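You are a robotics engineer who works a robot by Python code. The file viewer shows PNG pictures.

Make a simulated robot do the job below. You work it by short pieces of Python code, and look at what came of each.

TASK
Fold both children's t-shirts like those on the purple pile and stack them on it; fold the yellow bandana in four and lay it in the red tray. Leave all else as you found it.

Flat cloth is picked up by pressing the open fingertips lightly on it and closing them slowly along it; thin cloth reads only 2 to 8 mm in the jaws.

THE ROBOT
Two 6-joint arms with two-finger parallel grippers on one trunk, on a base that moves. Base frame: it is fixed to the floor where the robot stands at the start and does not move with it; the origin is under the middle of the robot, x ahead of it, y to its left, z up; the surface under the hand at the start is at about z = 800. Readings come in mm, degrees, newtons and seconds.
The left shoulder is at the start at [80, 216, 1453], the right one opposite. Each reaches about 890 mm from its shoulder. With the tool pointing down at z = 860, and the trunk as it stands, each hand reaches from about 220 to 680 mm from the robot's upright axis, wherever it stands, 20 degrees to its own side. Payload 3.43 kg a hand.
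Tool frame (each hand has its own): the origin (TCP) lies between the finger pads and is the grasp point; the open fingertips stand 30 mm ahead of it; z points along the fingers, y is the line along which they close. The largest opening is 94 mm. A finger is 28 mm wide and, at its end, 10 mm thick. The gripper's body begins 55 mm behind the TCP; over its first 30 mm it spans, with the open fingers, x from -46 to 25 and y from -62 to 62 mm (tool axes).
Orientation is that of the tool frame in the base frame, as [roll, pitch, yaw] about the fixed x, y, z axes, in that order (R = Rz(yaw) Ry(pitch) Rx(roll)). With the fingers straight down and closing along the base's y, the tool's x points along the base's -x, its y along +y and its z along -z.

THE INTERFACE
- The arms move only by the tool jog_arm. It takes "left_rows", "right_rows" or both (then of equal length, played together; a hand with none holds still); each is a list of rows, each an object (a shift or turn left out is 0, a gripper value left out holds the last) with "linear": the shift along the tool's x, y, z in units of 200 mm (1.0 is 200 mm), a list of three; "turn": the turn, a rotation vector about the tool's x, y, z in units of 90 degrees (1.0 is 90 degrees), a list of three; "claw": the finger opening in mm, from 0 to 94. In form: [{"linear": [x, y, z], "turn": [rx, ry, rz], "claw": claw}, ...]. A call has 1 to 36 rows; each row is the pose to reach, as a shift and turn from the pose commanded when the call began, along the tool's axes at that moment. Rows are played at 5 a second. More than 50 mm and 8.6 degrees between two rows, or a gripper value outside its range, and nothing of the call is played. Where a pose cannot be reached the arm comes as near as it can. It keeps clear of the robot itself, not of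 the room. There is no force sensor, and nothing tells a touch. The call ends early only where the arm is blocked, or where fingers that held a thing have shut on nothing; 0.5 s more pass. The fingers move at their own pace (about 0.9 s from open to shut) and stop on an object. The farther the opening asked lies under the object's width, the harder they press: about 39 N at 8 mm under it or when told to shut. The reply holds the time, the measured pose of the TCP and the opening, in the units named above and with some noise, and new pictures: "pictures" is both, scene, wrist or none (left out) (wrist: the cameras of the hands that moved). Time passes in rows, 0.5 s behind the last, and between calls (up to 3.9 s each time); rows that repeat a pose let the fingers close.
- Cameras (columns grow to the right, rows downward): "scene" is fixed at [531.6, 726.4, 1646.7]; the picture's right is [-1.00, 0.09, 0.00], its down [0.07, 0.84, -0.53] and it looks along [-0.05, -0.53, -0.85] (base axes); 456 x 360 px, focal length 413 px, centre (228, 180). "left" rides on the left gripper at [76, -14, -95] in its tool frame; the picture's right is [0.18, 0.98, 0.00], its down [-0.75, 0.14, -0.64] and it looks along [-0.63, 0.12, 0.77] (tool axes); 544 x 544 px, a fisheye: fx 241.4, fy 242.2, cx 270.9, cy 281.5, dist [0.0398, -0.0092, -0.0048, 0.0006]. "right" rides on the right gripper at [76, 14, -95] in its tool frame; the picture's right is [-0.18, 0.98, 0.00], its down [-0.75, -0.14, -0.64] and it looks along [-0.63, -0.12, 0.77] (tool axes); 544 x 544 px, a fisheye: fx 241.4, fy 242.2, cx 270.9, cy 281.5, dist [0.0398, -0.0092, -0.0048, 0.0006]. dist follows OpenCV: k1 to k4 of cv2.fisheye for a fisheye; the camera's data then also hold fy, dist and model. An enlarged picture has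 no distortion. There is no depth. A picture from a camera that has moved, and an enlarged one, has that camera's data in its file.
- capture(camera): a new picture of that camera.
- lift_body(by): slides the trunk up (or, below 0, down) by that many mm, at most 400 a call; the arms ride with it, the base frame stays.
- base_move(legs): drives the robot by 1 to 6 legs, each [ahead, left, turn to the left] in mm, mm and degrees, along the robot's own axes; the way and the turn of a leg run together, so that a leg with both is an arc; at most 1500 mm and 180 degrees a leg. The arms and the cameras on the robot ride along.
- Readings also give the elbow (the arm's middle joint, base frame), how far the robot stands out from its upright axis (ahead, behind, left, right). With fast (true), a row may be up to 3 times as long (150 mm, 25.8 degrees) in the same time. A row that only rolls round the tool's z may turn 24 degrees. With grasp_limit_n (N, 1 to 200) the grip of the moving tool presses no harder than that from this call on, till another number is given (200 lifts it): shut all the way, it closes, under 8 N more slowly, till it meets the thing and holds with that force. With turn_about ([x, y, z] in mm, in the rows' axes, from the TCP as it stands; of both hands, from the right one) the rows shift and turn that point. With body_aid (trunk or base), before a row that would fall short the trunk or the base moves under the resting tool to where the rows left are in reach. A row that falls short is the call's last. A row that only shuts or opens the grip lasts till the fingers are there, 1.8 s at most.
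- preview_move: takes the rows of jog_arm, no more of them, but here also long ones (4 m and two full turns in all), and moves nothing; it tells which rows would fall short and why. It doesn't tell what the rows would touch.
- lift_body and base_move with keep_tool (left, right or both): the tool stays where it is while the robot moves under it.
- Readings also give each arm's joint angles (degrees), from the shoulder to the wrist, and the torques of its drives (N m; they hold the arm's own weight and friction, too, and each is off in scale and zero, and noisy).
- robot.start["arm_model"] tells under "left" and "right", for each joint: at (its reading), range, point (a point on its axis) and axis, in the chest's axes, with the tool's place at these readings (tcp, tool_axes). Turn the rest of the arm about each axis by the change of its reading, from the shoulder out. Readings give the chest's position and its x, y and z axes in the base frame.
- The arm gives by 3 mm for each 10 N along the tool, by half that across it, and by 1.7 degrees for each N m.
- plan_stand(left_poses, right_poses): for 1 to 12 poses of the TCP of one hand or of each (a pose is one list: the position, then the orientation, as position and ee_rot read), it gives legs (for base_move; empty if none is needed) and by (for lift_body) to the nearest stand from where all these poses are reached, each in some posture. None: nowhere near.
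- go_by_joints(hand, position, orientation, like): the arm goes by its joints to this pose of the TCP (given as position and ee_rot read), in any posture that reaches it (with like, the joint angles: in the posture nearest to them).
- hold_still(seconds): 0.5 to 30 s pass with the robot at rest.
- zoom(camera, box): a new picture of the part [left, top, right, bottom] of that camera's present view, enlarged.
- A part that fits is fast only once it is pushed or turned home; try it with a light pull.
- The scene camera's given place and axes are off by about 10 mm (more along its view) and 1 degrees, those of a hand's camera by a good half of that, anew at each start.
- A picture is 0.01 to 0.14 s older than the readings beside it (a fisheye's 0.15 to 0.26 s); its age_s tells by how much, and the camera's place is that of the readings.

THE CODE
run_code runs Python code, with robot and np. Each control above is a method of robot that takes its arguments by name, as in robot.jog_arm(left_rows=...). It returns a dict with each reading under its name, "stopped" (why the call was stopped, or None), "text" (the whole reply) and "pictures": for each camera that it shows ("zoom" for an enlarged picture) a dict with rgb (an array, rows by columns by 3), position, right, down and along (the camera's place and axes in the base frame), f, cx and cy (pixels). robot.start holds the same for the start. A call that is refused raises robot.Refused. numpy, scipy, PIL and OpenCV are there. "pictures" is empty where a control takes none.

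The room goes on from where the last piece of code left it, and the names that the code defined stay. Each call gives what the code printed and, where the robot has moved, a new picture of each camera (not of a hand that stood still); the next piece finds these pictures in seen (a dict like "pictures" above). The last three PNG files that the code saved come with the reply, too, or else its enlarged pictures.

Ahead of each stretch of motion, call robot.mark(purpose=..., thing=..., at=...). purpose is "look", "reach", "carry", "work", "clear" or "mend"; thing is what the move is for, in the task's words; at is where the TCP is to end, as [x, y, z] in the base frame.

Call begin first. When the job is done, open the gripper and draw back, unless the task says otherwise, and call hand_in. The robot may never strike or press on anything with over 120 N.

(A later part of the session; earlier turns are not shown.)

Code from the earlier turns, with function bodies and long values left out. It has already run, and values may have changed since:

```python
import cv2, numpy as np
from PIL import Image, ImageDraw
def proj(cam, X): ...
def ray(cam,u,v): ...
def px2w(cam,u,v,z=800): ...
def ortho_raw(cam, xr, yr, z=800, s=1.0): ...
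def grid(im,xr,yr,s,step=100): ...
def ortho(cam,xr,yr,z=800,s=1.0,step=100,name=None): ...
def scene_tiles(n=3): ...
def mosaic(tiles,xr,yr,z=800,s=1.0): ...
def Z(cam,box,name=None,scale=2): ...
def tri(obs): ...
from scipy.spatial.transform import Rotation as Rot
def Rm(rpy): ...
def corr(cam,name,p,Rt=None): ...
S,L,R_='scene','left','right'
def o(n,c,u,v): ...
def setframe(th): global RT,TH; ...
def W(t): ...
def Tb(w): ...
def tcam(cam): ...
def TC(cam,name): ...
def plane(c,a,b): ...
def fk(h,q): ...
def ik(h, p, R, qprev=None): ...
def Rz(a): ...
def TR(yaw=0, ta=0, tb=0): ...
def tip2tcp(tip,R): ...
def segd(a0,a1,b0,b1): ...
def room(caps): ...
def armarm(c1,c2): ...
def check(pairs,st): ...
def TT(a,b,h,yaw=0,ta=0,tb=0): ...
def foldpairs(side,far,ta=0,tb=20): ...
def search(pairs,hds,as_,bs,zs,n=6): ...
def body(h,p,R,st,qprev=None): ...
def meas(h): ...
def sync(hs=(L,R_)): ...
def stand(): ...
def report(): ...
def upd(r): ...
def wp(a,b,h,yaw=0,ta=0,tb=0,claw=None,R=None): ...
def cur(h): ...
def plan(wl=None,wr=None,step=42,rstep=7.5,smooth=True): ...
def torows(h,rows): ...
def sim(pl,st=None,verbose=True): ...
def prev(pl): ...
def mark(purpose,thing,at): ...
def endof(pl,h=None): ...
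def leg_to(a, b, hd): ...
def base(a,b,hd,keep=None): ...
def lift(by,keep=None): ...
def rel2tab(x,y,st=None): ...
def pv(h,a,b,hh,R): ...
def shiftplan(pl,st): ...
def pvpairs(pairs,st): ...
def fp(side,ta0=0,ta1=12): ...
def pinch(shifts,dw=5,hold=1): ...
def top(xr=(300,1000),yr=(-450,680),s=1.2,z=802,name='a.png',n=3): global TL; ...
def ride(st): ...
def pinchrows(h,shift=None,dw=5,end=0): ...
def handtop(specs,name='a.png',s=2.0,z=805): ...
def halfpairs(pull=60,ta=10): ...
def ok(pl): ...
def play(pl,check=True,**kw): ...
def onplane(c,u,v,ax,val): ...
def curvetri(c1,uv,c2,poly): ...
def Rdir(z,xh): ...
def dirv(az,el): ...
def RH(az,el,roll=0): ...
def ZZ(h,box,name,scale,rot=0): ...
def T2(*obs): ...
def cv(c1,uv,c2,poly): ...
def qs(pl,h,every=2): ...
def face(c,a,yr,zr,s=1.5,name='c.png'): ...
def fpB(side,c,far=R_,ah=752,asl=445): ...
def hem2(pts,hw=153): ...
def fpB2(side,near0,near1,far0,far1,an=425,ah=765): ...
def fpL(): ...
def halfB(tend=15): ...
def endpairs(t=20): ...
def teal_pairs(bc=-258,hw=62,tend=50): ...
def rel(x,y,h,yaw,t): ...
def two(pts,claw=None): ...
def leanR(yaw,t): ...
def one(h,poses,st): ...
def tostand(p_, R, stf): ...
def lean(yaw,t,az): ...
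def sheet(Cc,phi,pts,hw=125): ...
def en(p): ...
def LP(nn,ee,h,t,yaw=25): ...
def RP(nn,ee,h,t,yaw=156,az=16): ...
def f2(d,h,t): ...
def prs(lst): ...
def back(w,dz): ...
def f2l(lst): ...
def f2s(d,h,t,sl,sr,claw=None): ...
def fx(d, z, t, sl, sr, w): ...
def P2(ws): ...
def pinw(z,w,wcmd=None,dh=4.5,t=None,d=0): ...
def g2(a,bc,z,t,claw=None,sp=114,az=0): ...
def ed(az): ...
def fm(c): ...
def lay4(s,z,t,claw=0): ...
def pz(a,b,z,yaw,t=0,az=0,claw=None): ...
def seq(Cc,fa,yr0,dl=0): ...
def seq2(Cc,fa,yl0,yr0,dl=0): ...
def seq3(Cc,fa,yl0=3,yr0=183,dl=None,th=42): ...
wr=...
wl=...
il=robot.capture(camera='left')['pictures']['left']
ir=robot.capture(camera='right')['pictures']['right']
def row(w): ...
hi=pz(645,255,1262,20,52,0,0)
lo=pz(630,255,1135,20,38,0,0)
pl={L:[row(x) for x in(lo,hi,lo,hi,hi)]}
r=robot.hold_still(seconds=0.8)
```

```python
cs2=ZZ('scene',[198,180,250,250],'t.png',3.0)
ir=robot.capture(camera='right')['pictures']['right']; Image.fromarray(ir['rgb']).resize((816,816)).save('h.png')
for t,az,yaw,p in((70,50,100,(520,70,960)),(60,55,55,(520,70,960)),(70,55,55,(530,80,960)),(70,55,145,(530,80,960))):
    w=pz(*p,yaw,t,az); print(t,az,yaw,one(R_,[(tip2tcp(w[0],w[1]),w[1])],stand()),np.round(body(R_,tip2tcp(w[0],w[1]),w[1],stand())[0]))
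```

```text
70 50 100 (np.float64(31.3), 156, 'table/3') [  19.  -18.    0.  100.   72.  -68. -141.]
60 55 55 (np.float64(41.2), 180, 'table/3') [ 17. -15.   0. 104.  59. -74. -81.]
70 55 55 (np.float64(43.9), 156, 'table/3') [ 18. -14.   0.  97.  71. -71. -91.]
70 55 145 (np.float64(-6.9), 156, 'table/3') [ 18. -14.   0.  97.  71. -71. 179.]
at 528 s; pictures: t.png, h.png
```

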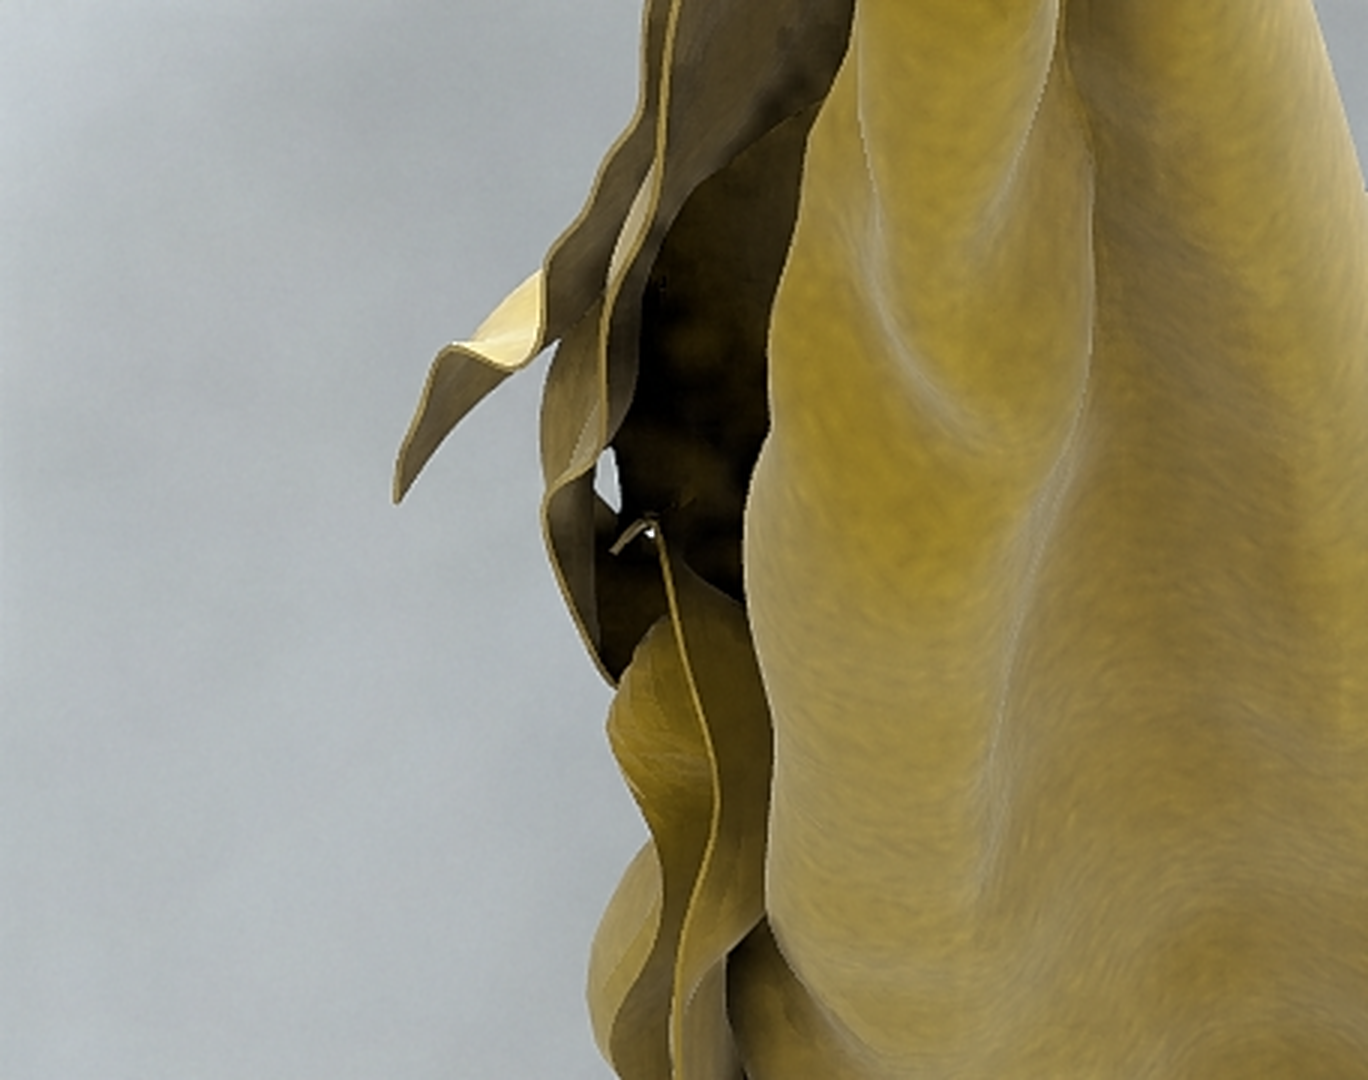

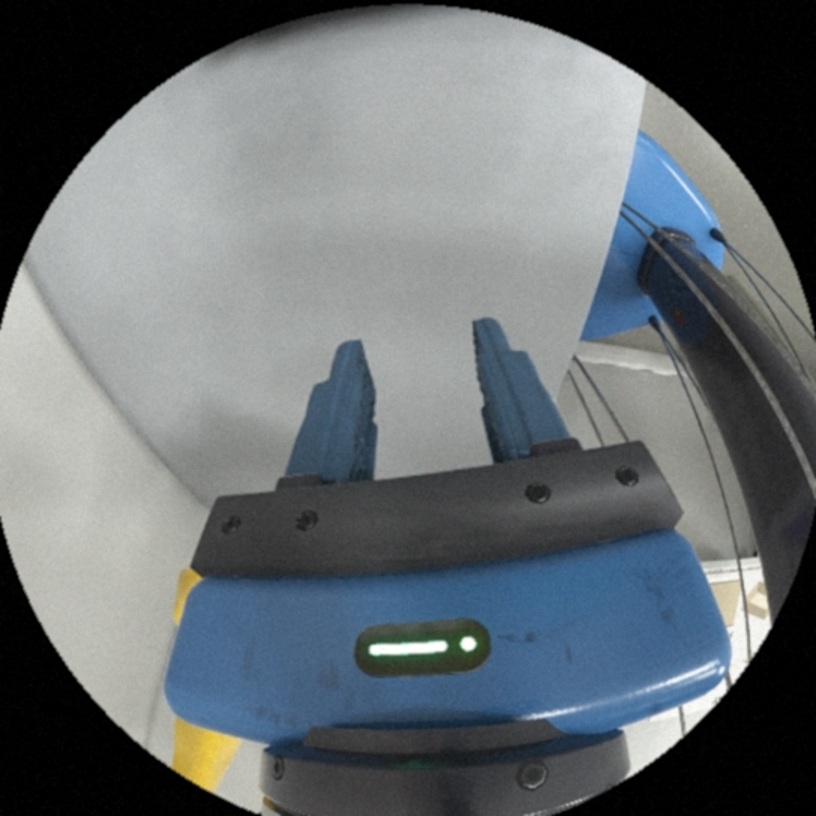

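```python
wr=[pz(520,70,985,55,62,55,44)]
pl=plan(None,wr,step=30,rstep=8.4); sim(pl)
mark('look','yellow bandana',endof(pl,R_))
play(pl); report()
ir=robot.capture(camera='right')['pictures']['right']; Image.fromarray(ir['rgb']).resize((1088,1088),Image.LANCZOS).save('h.png')
```

```text
8 rows {'reach': (13.8, 'left', 0, 'j6'), 'room': (174, 'left', 7, 'left wall/0'), 'arms': (255, 0), 'dq': (6.5, 'right', 1)}
t 530.1 stand [7.6600e+01 1.9250e+02 1.0000e-01 1.4782e+03] stopped None
  left tip [ 644.4  252.8 1261.9] err [-0.6 -2.3 -0.1] ang 0.2 open 3.6 q [-27.0, 19.0, 0.0, 132.0, -22.0, -101.0, 33.0] tq [-1.46, 17.65, -1.36, 3.62, -0.12, 1.51, -0.18]
  right tip [519.   68.3 985.4] err [-1.  -1.8  0.3] ang 0.5 open 44.1 q [18.0, -16.0, 0.0, 108.0, 61.0, -76.0, -80.0] tq [-0.19, 3.71, -0.07, 9.06, 0.88, 0.18, 0.13]
at 530 s; pictures: scene, right, h.png
```

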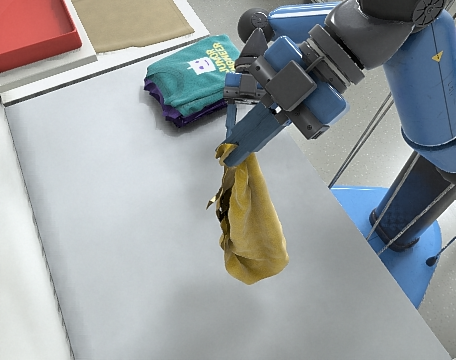

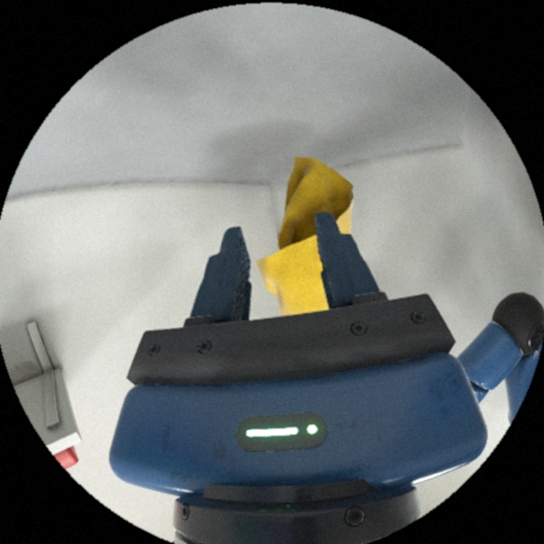

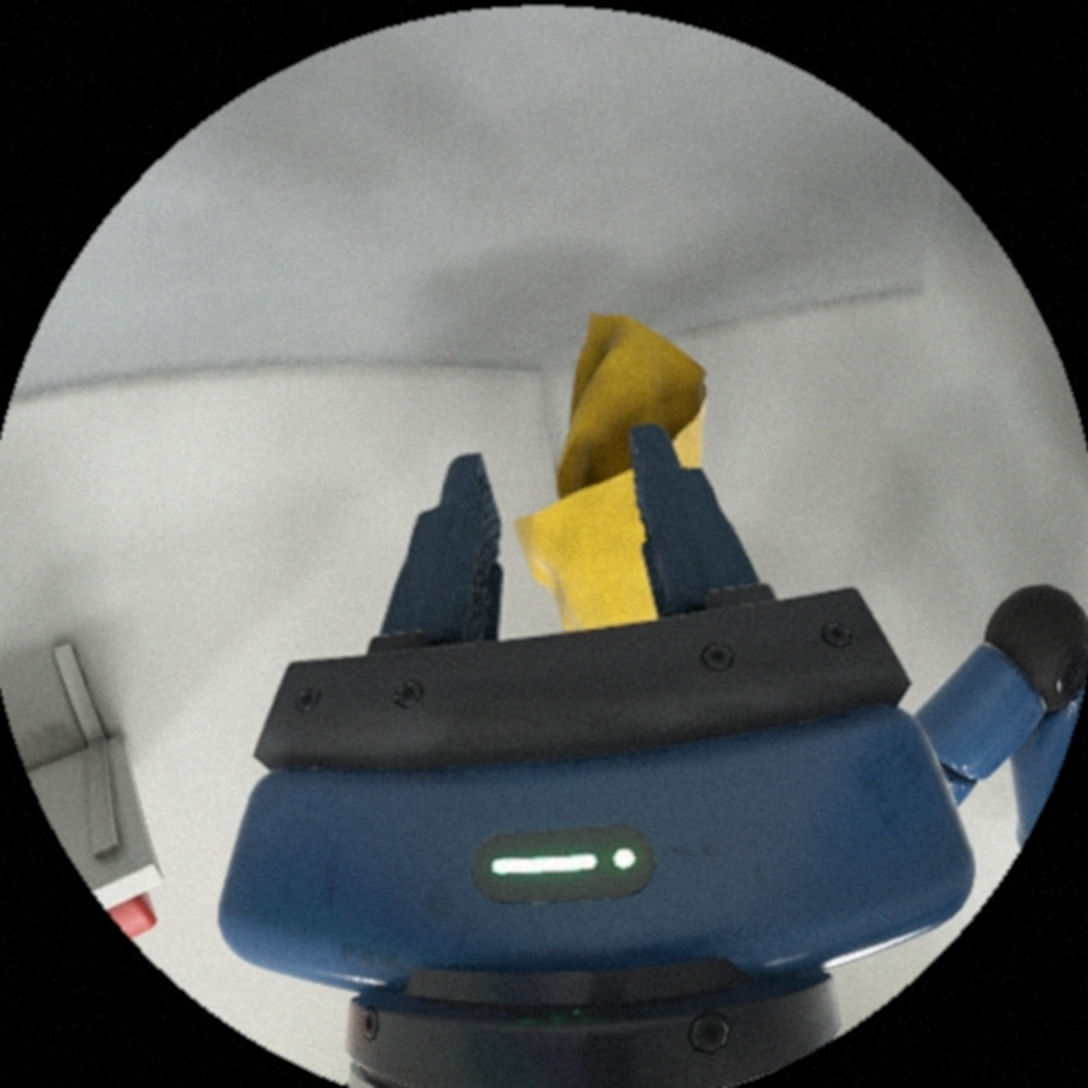

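```python
z=robot.zoom(camera='right',box=[230,140,400,330])['pictures']['zoom']; cr=TC(z,'right'); cr['k']=2.0
Image.fromarray(z['rgb']).resize((1088,1088),Image.LANCZOS).save('c.png')
cs=ZZ('scene',[190,170,300,295],'s.png',2.8)
```

```text
at 530 s; pictures: c.png, s.png
```

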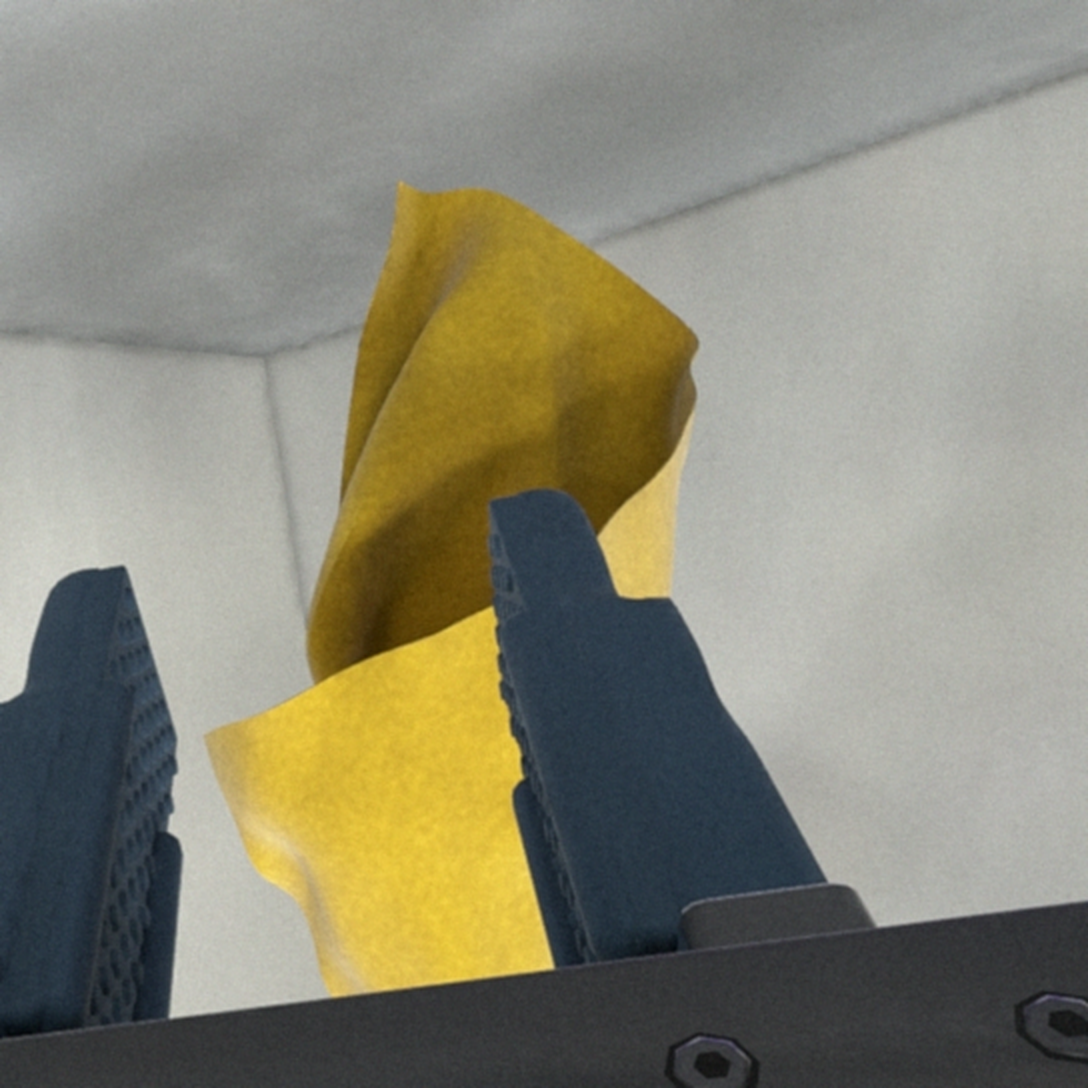

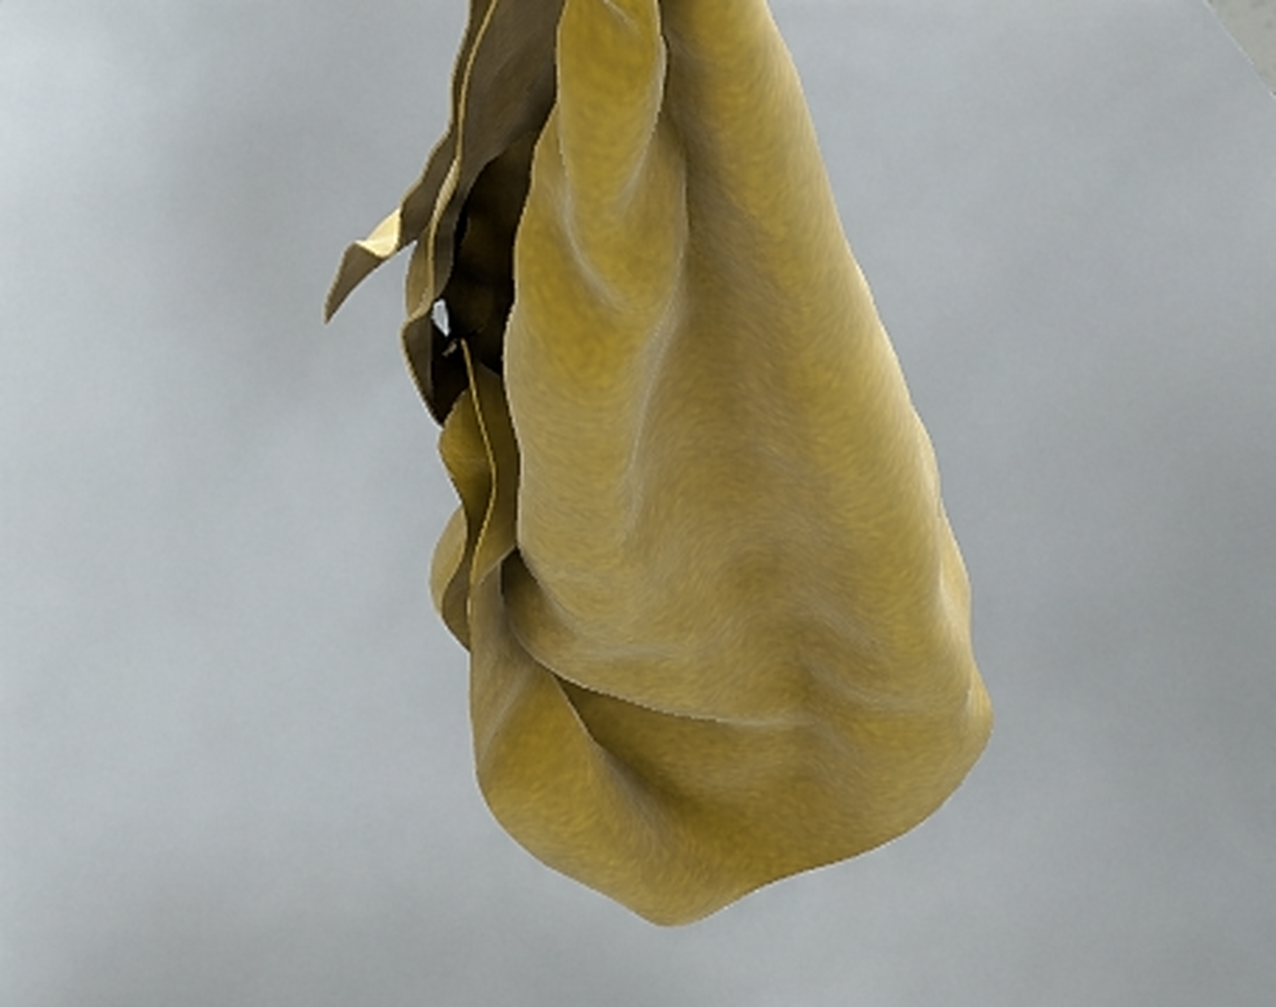

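```python
print('free corner',T2((cs,327,322),(cr,205,737)))
pol=[(440,430),(460,500),(432,580),(470,650),(480,780),(540,865),(670,926),(770,885),(900,835),(992,720),(970,600),(935,450)]
for uv in[(401,182),(480,190),(697,345),(694,400),(310,650),(345,480)]: print(uv,cv(cr,uv,cs,pol))
```

```text
free corner (array([ 650.4,  178.8, 1013.6]), array([2.2, 2.2]))
(401, 182) (array([626.9, 278.2, 864.7]), np.float64(0.3))
(480, 190) (array([608.2, 291.8, 871.4]), np.float64(0.2))
(697, 345) (array([551. , 299.9, 930.6]), np.float64(0.2))
(694, 400) (array([554.2, 303.1, 944.9]), np.float64(0.0))
(310, 650) (array([636.5, 210.7, 996.1]), np.float64(0.0))
(345, 480) (array([654.7, 265.6, 946.9]), np.float64(0.0))
at 530 s; pictures: none, as the robot has not moved
```

```python
wl=[pz(605,290,1262,-25,52,-45,0)]
wr=[pz(540,130,1030,78,80,78,50)]
pl=plan(wl,wr,step=12,rstep=5); sim(pl); print(ok(pl))
mark('mend','yellow bandana',endof(pl,R_))
play(pl); report()
def RZ(box,name='c.png',k=2.0,cam='right'): return ZZ(cam,box,name,k)
```

```text
9 rows {'reach': (7.5, 'left', 8, 'j6'), 'room': (174, 'left', 8, 'left wall/0'), 'arms': (266, 8), 'dq': (6.8, 'left', 4)}
True
t 532.5 stand [7.6800e+01 1.9270e+02 1.0000e-01 1.4782e+03] stopped None
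  left tip [ 604.7  288.4 1262. ] err [-0.3 -1.6  0. ] ang 0.1 open 3.6 q [2.0, 17.0, 0.0, 136.0, 37.0, -108.0, -1.0] tq [-2.25, 16.98, -1.15, 3.49, 0.24, 1.38, -0.14]
  right tip [ 539.3  128.5 1030.4] err [-0.8 -1.5  0.3] ang 0.3 open 50.0 q [13.0, -2.0, 0.0, 91.0, 80.0, -90.0, -91.0] tq [-0.51, 7.62, 0.0, 9.08, 0.92, -0.04, 0.23]
at 533 s; pictures: scene, right, left
```

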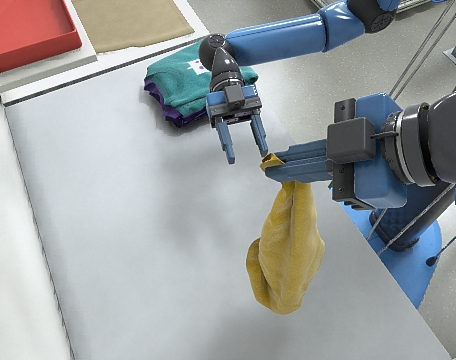

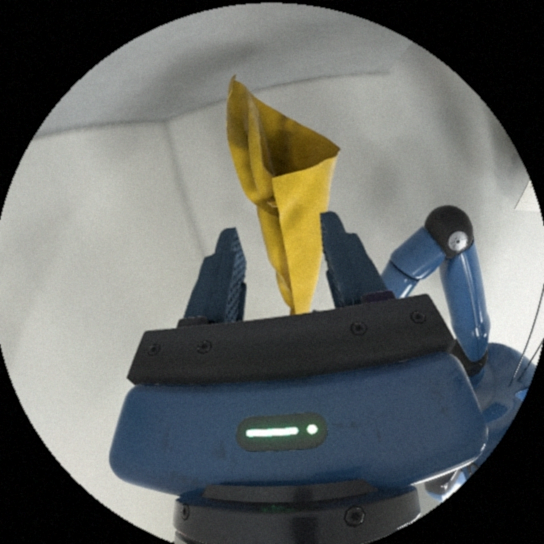

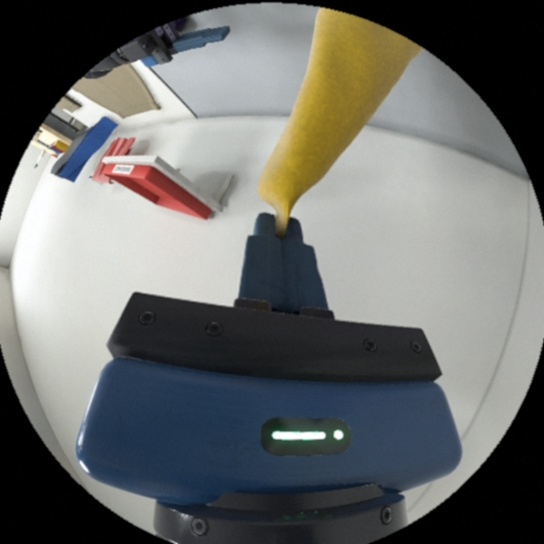

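```python
cr=ZZ('right',[200,60,380,320],'c.png',2.0)
cs=ZZ('scene',[235,150,345,320],'s.png',2.8)
cl=ZZ('left',[270,0,440,130],'b.png',1.5)
```

```text
at 535 s; pictures: c.png, s.png, b.png
```

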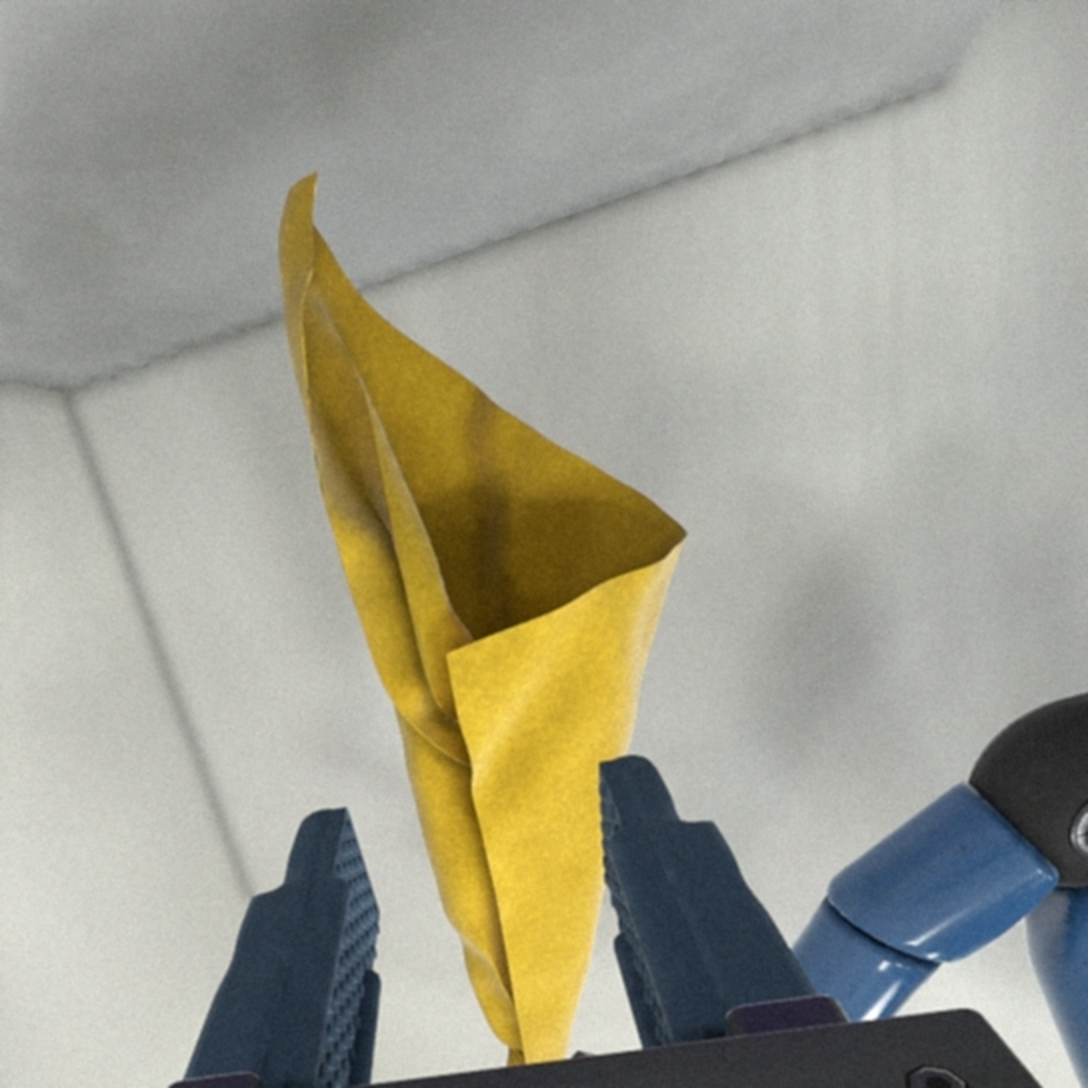

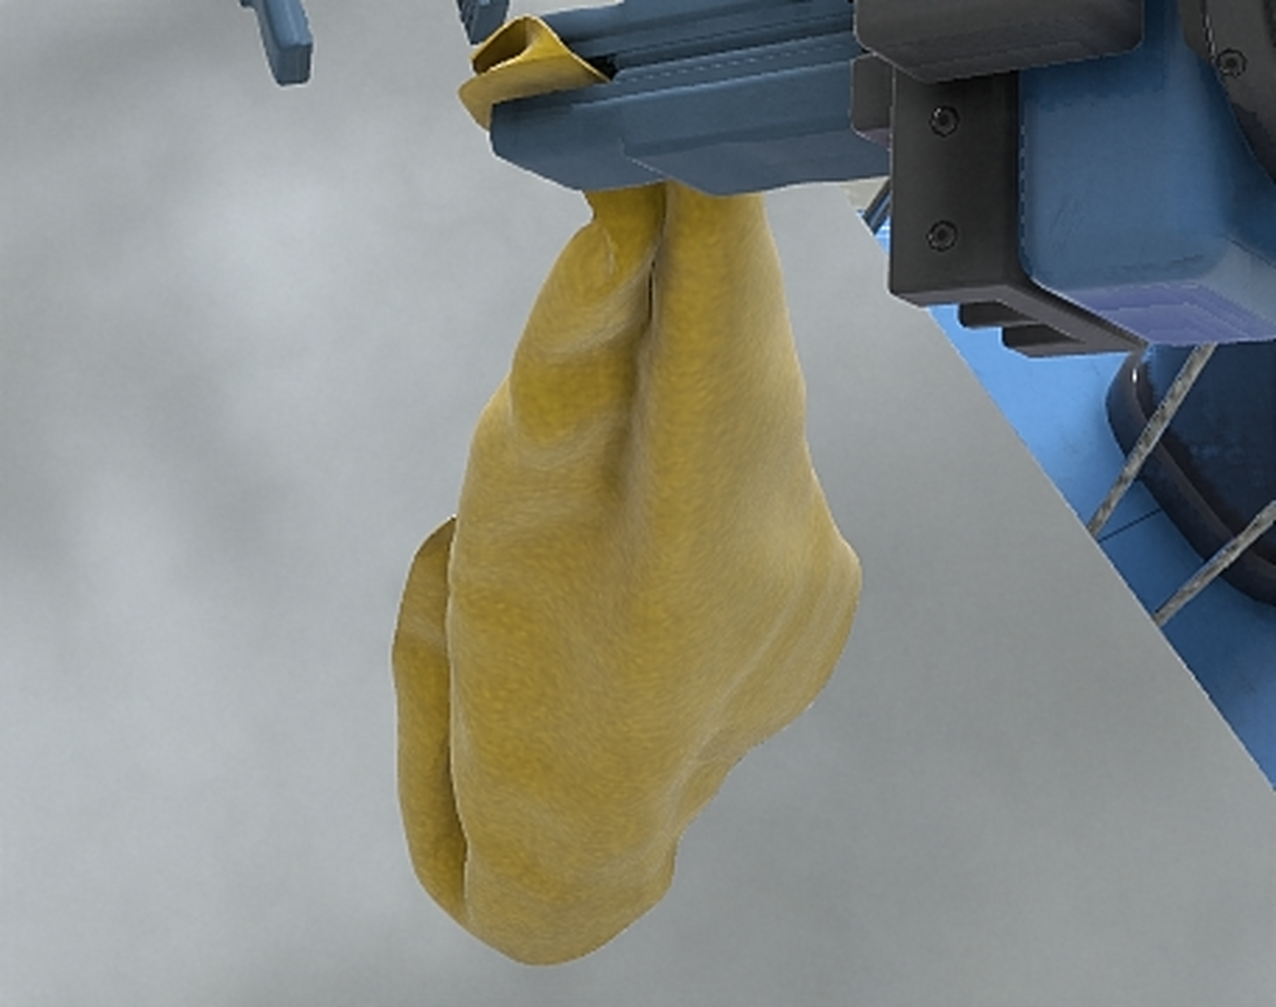

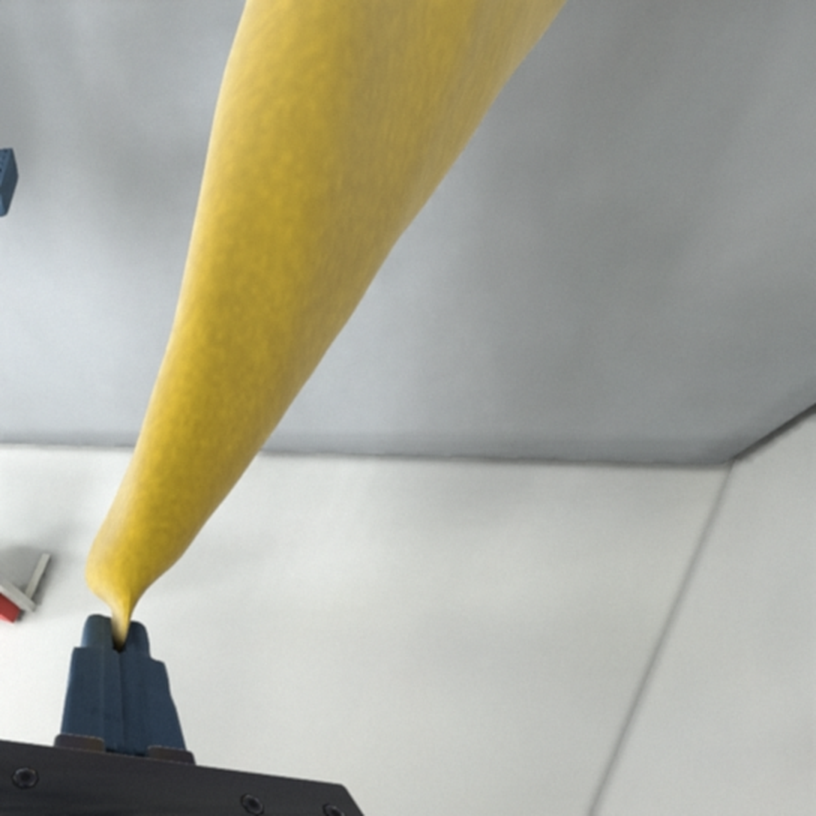

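```python
k=cr['k']; print(onplane(cr,447/k,653/k,1,232),onplane(cr,447/k,653/k,2,1014)); print('ridge',T2((cr,686,535),(cs,860,570)))
cr0=cr
wr=[pz(558,188,1030,95,80,95,36)]
pl=plan(None,wr,step=14,rstep=5); sim(pl); print(ok(pl))
play(pl); report()
cr=ZZ('right',[170,60,400,330],'c.png',2.0)
```

```text
[ 569.  232. 1002.] [ 601.  349. 1014.]
ridge (array([491.3, 320.6, 984.4]), array([0.5, 0.5]))
5 rows {'reach': (7.5, 'left', 4, 'j6'), 'room': (115, 'right', 4, 'shelf/3'), 'arms': (232, 4), 'dq': (3.7, 'right', 4)}
True
t 536.7 stand [7.6800e+01 1.9270e+02 1.0000e-01 1.4782e+03] stopped None
  left tip [ 604.7  288.3 1262. ] err [-0.2 -1.7  0. ] ang 0.1 open 3.6 q [2.0, 17.0, 0.0, 136.0, 37.0, -108.0, -0.0] tq [-1.16, 16.07, -0.77, 3.81, 0.39, 1.41, -0.11]
  right tip [ 557.5  186.7 1030.1] err [-0.5 -1.3 -0. ] ang 0.4 open 35.9 q [3.0, 11.0, 0.0, 75.0, 80.0, -97.0, -95.0] tq [0.33, 11.47, -0.03, 8.98, 0.93, -0.06, 0.25]
at 537 s; pictures: scene, right, c.png
```

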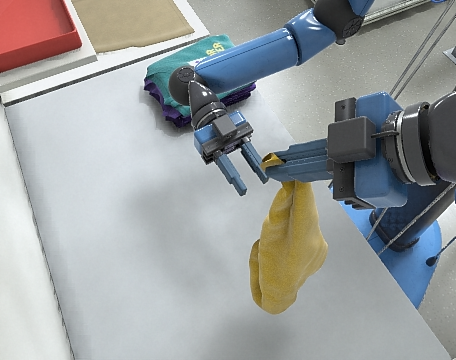

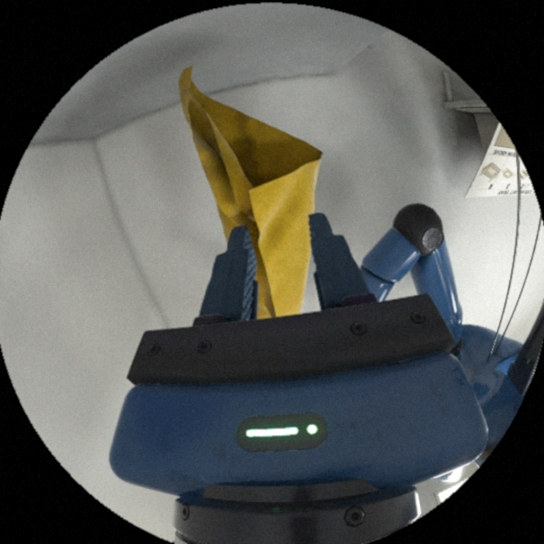

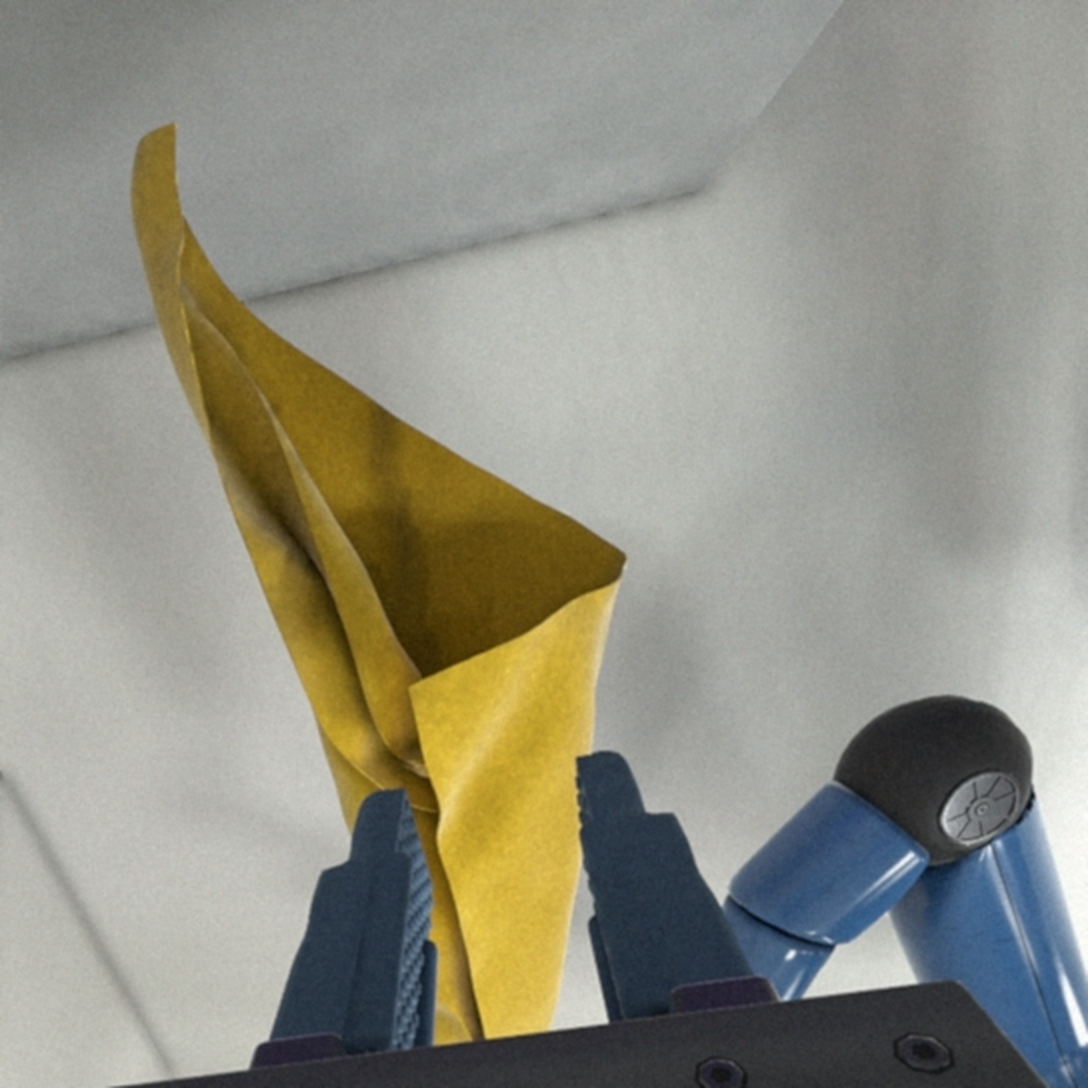

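```python
print('corner',T2((cr0,447,653),(cr,409,686)))
print('kink',T2((cr0,473,782),(cr,440,828)))
print('ridge',T2((cr0,686,535),(cr,626,560)))
print('tail',T2((cr0,317,173),(cr,174,124)))
print('lower edge',T2((cr0,600,585),(cr,575,598)))
for uv in[(500,630),(550,612)]: print('le',cv(cr0,uv,cr,[(409,686),(470,658),(525,633),(575,598),(615,582)]))
for uv in[(440,700),(425,660),(410,600)]: print('body',cv(cr0,uv,cr,[(425,775),(395,760),(372,715),(350,640),(325,580),(300,540)]))
cs1=ZZ('scene',[235,150,345,320],'s.png',2.8)
cr1=ZZ('right',[170,60,400,330],'c.png',2.0)
```

```text
corner (array([ 575.2,  254.6, 1004.3]), array([0.1, 0.1]))
kink (array([ 576. ,  263.7, 1053.5]), array([0.3, 0.3]))
ridge (array([491.9, 315.5, 984.8]), array([0.7, 0.7]))
tail (array([610.2, 322.1, 854.7]), array([0.8, 0.8]))
lower edge (array([521.2, 264.4, 991.7]), array([0.8, 0.8]))
le (array([554.6, 251.8, 999.6]), np.float64(0.0))
le (array([538.7, 263.9, 997.8]), np.float64(0.0))
body (array([ 589.7,  284.3, 1024.3]), np.float64(0.1))
body (array([ 591.6,  279.9, 1008.2]), np.float64(0.2))
body (array([592.9, 279.5, 986.4]), np.float64(0.1))
at 537 s; pictures: s.png, c.png
```

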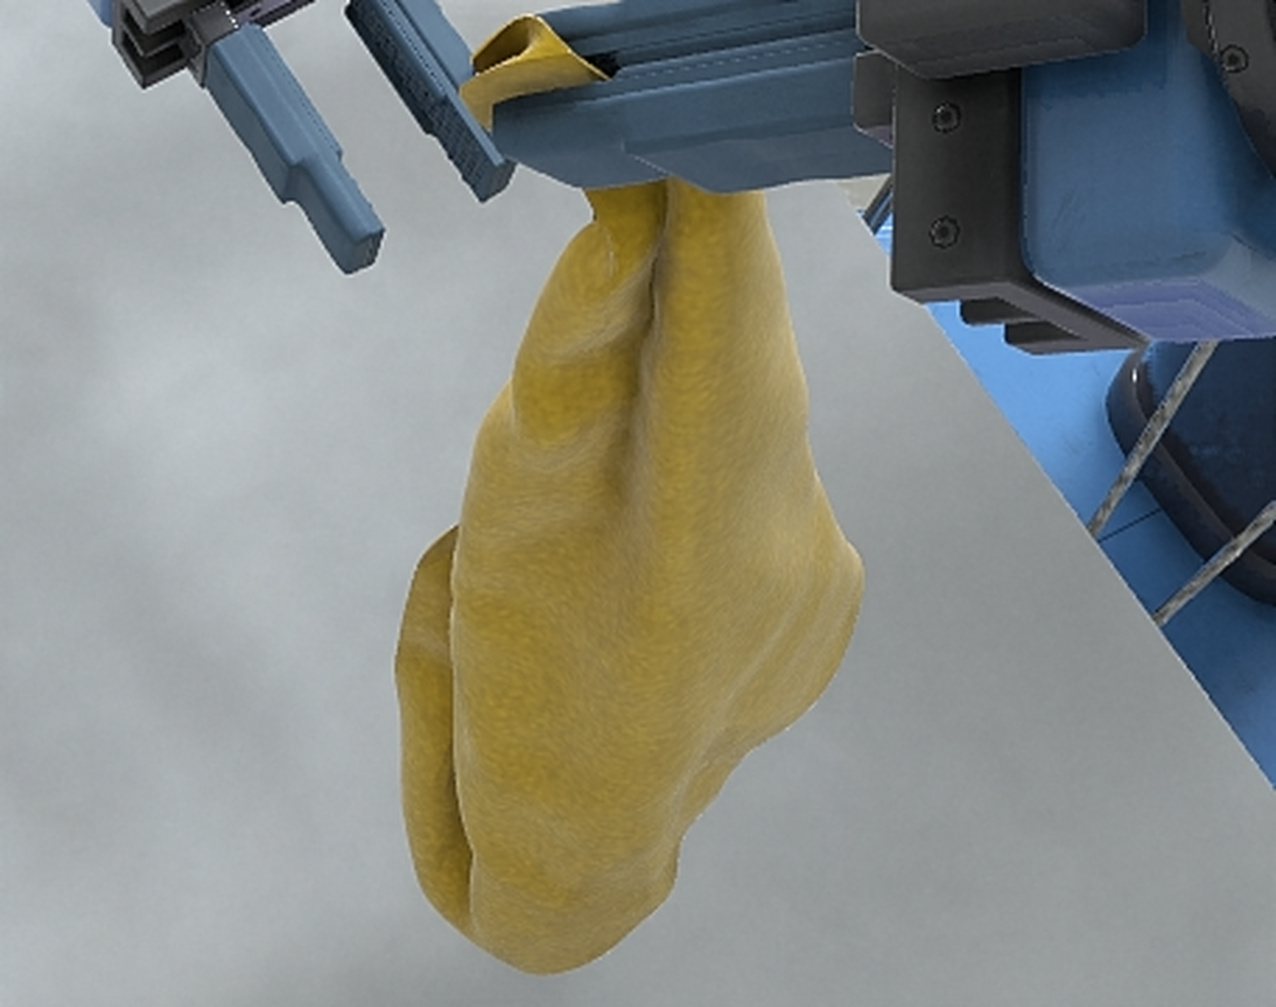

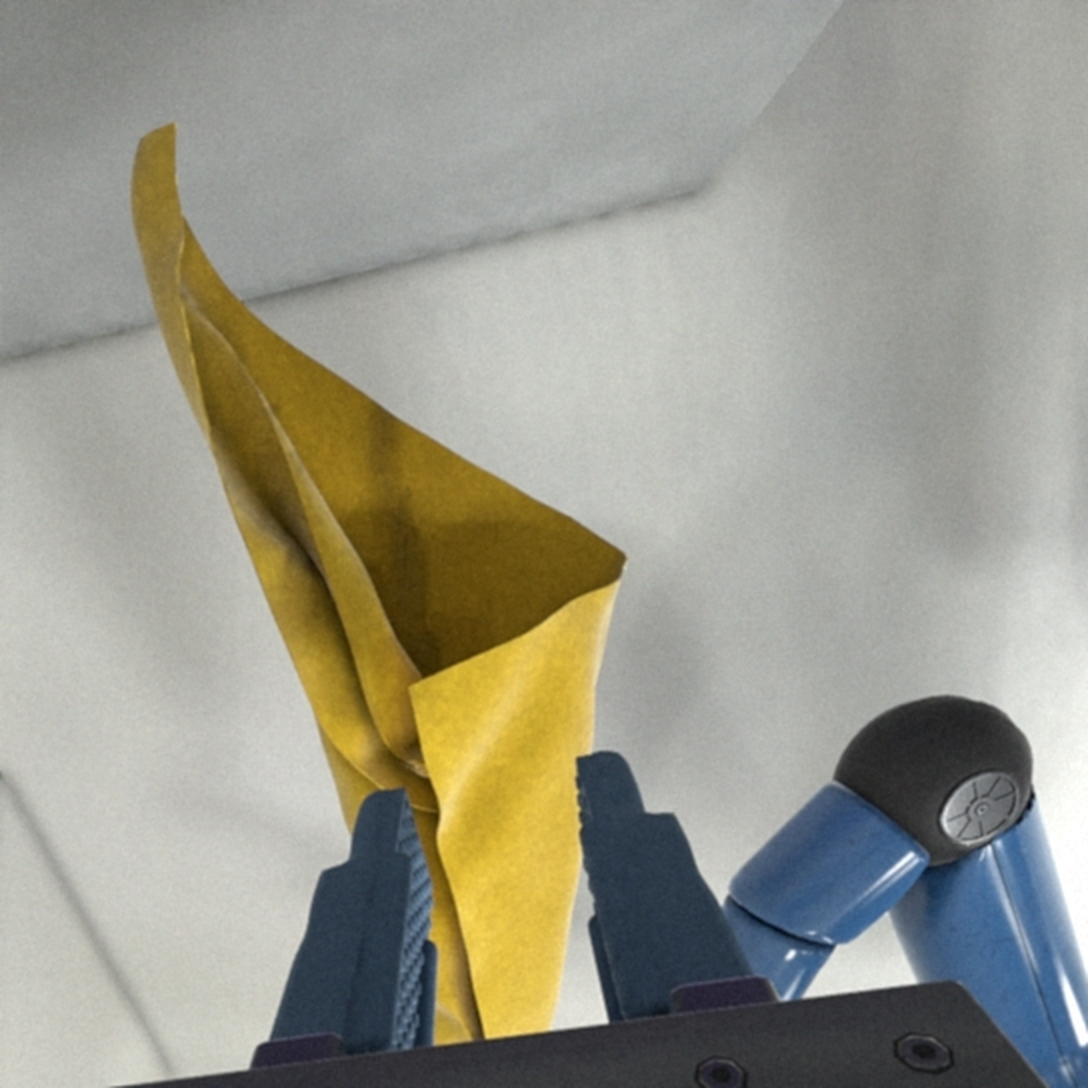

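```python
def hangaz(R):
    t=R[:,0]; d=np.array([0,0,-1.]); ax=np.cross(t,d); an=np.arctan2(np.linalg.norm(ax),t@d)
    n=Rot.from_rotvec(ax/np.linalg.norm(ax)*an).apply(R[:,1]); return np.degrees(np.arctan2(n[1],n[0]))
a0=hangaz(cur(L)[1]); print(a0,hangaz(lean(20,52,0)))
for yaw in(-60,-80,-100,-120):
    w=pz(605,290,1262,yaw,52,-45,0); print(yaw,round(hangaz(w[1])-a0),one(L,[(tip2tcp(w[0],w[1]),w[1])],stand()),w[1][:,0].round(2))
for az in(100,110,118):
    w=pz(535,320,1020,az,80,az,0); print(az,one(R_,[(tip2tcp(w[0],w[1]),w[1])],stand()))
```

```text
51.94881047782434 96.94881047782434
-60 -12 (np.float64(7.5), 174, 'left wall/0') [-0.24  0.6  -0.76]
-80 -19 (np.float64(7.5), 174, 'left wall/0') [ 0.05  0.76 -0.65]
-100 -27 (np.float64(7.5), 174, 'left wall/0') [ 0.33  0.83 -0.45]
-120 -37 (np.float64(7.5), 174, 'left wall/0') [ 0.57  0.8  -0.2 ]
100 (np.float64(31.4), 190, 'table/3')
110 (np.float64(22.3), 190, 'table/3')
118 (np.float64(16.2), 190, 'table/3')
at 537 s; pictures: none, as the robot has not moved
```

```python
wl=[pz(600,285,1262,-110,52,-47,0)]
wr=[pz(585,205,1024,113,80,113,36)]
pl=plan(wl,wr,step=12,rstep=6); sim(pl); print(ok(pl))
play(pl); report()
```

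```text
15 rows {'reach': (6.9, 'left', 14, 'j6'), 'room': (75, 'right', 12, 'shelf/3'), 'arms': (225, 13), 'dq': (5.6, 'left', 1)}
True
t 540.4 stand [7.7400e+01 1.9280e+02 1.0000e-01 1.4782e+03] stopped None
  left tip [ 600.6  283.7 1262.5] err [ 0.6 -1.4  0.5] ang 0.3 open 3.6 q [2.0, 17.0, 0.0, 136.0, 38.0, -108.0, -84.0] tq [-2.08, 15.37, -1.03, 3.72, 0.23, 1.51, -0.15]
  right tip [ 584.9  203.2 1024.2] err [-0.2 -1.8  0.2] ang 0.3 open 35.9 q [-1.0, 32.0, 0.0, 41.0, 74.0, -107.0, -111.0] tq [-0.61, 16.48, 0.06, 8.0, 0.87, -0.6, 0.23]
at 541 s; pictures: scene, right, left
```

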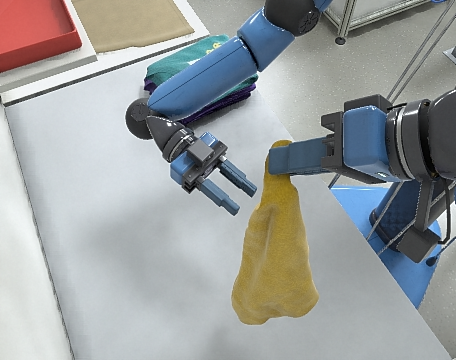

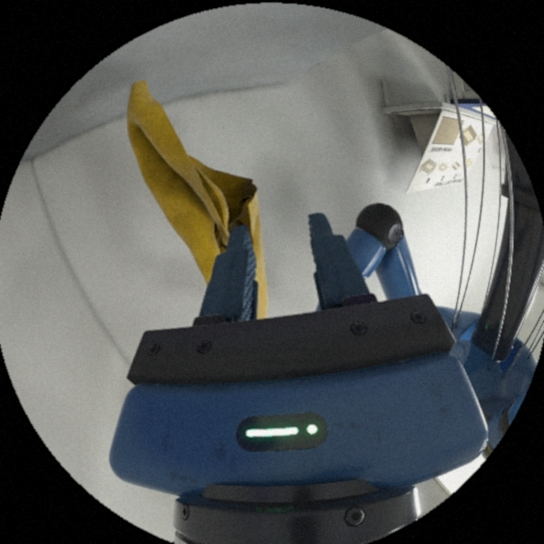

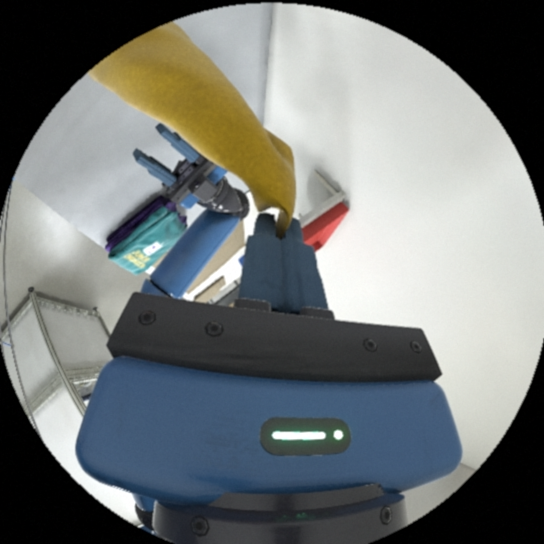

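```python
cs=ZZ('scene',[235,150,345,320],'s.png',2.8)
cr0=ZZ('right',[170,60,400,330],'c.png',2.0)
```

```text
at 542 s; pictures: s.png, c.png
```

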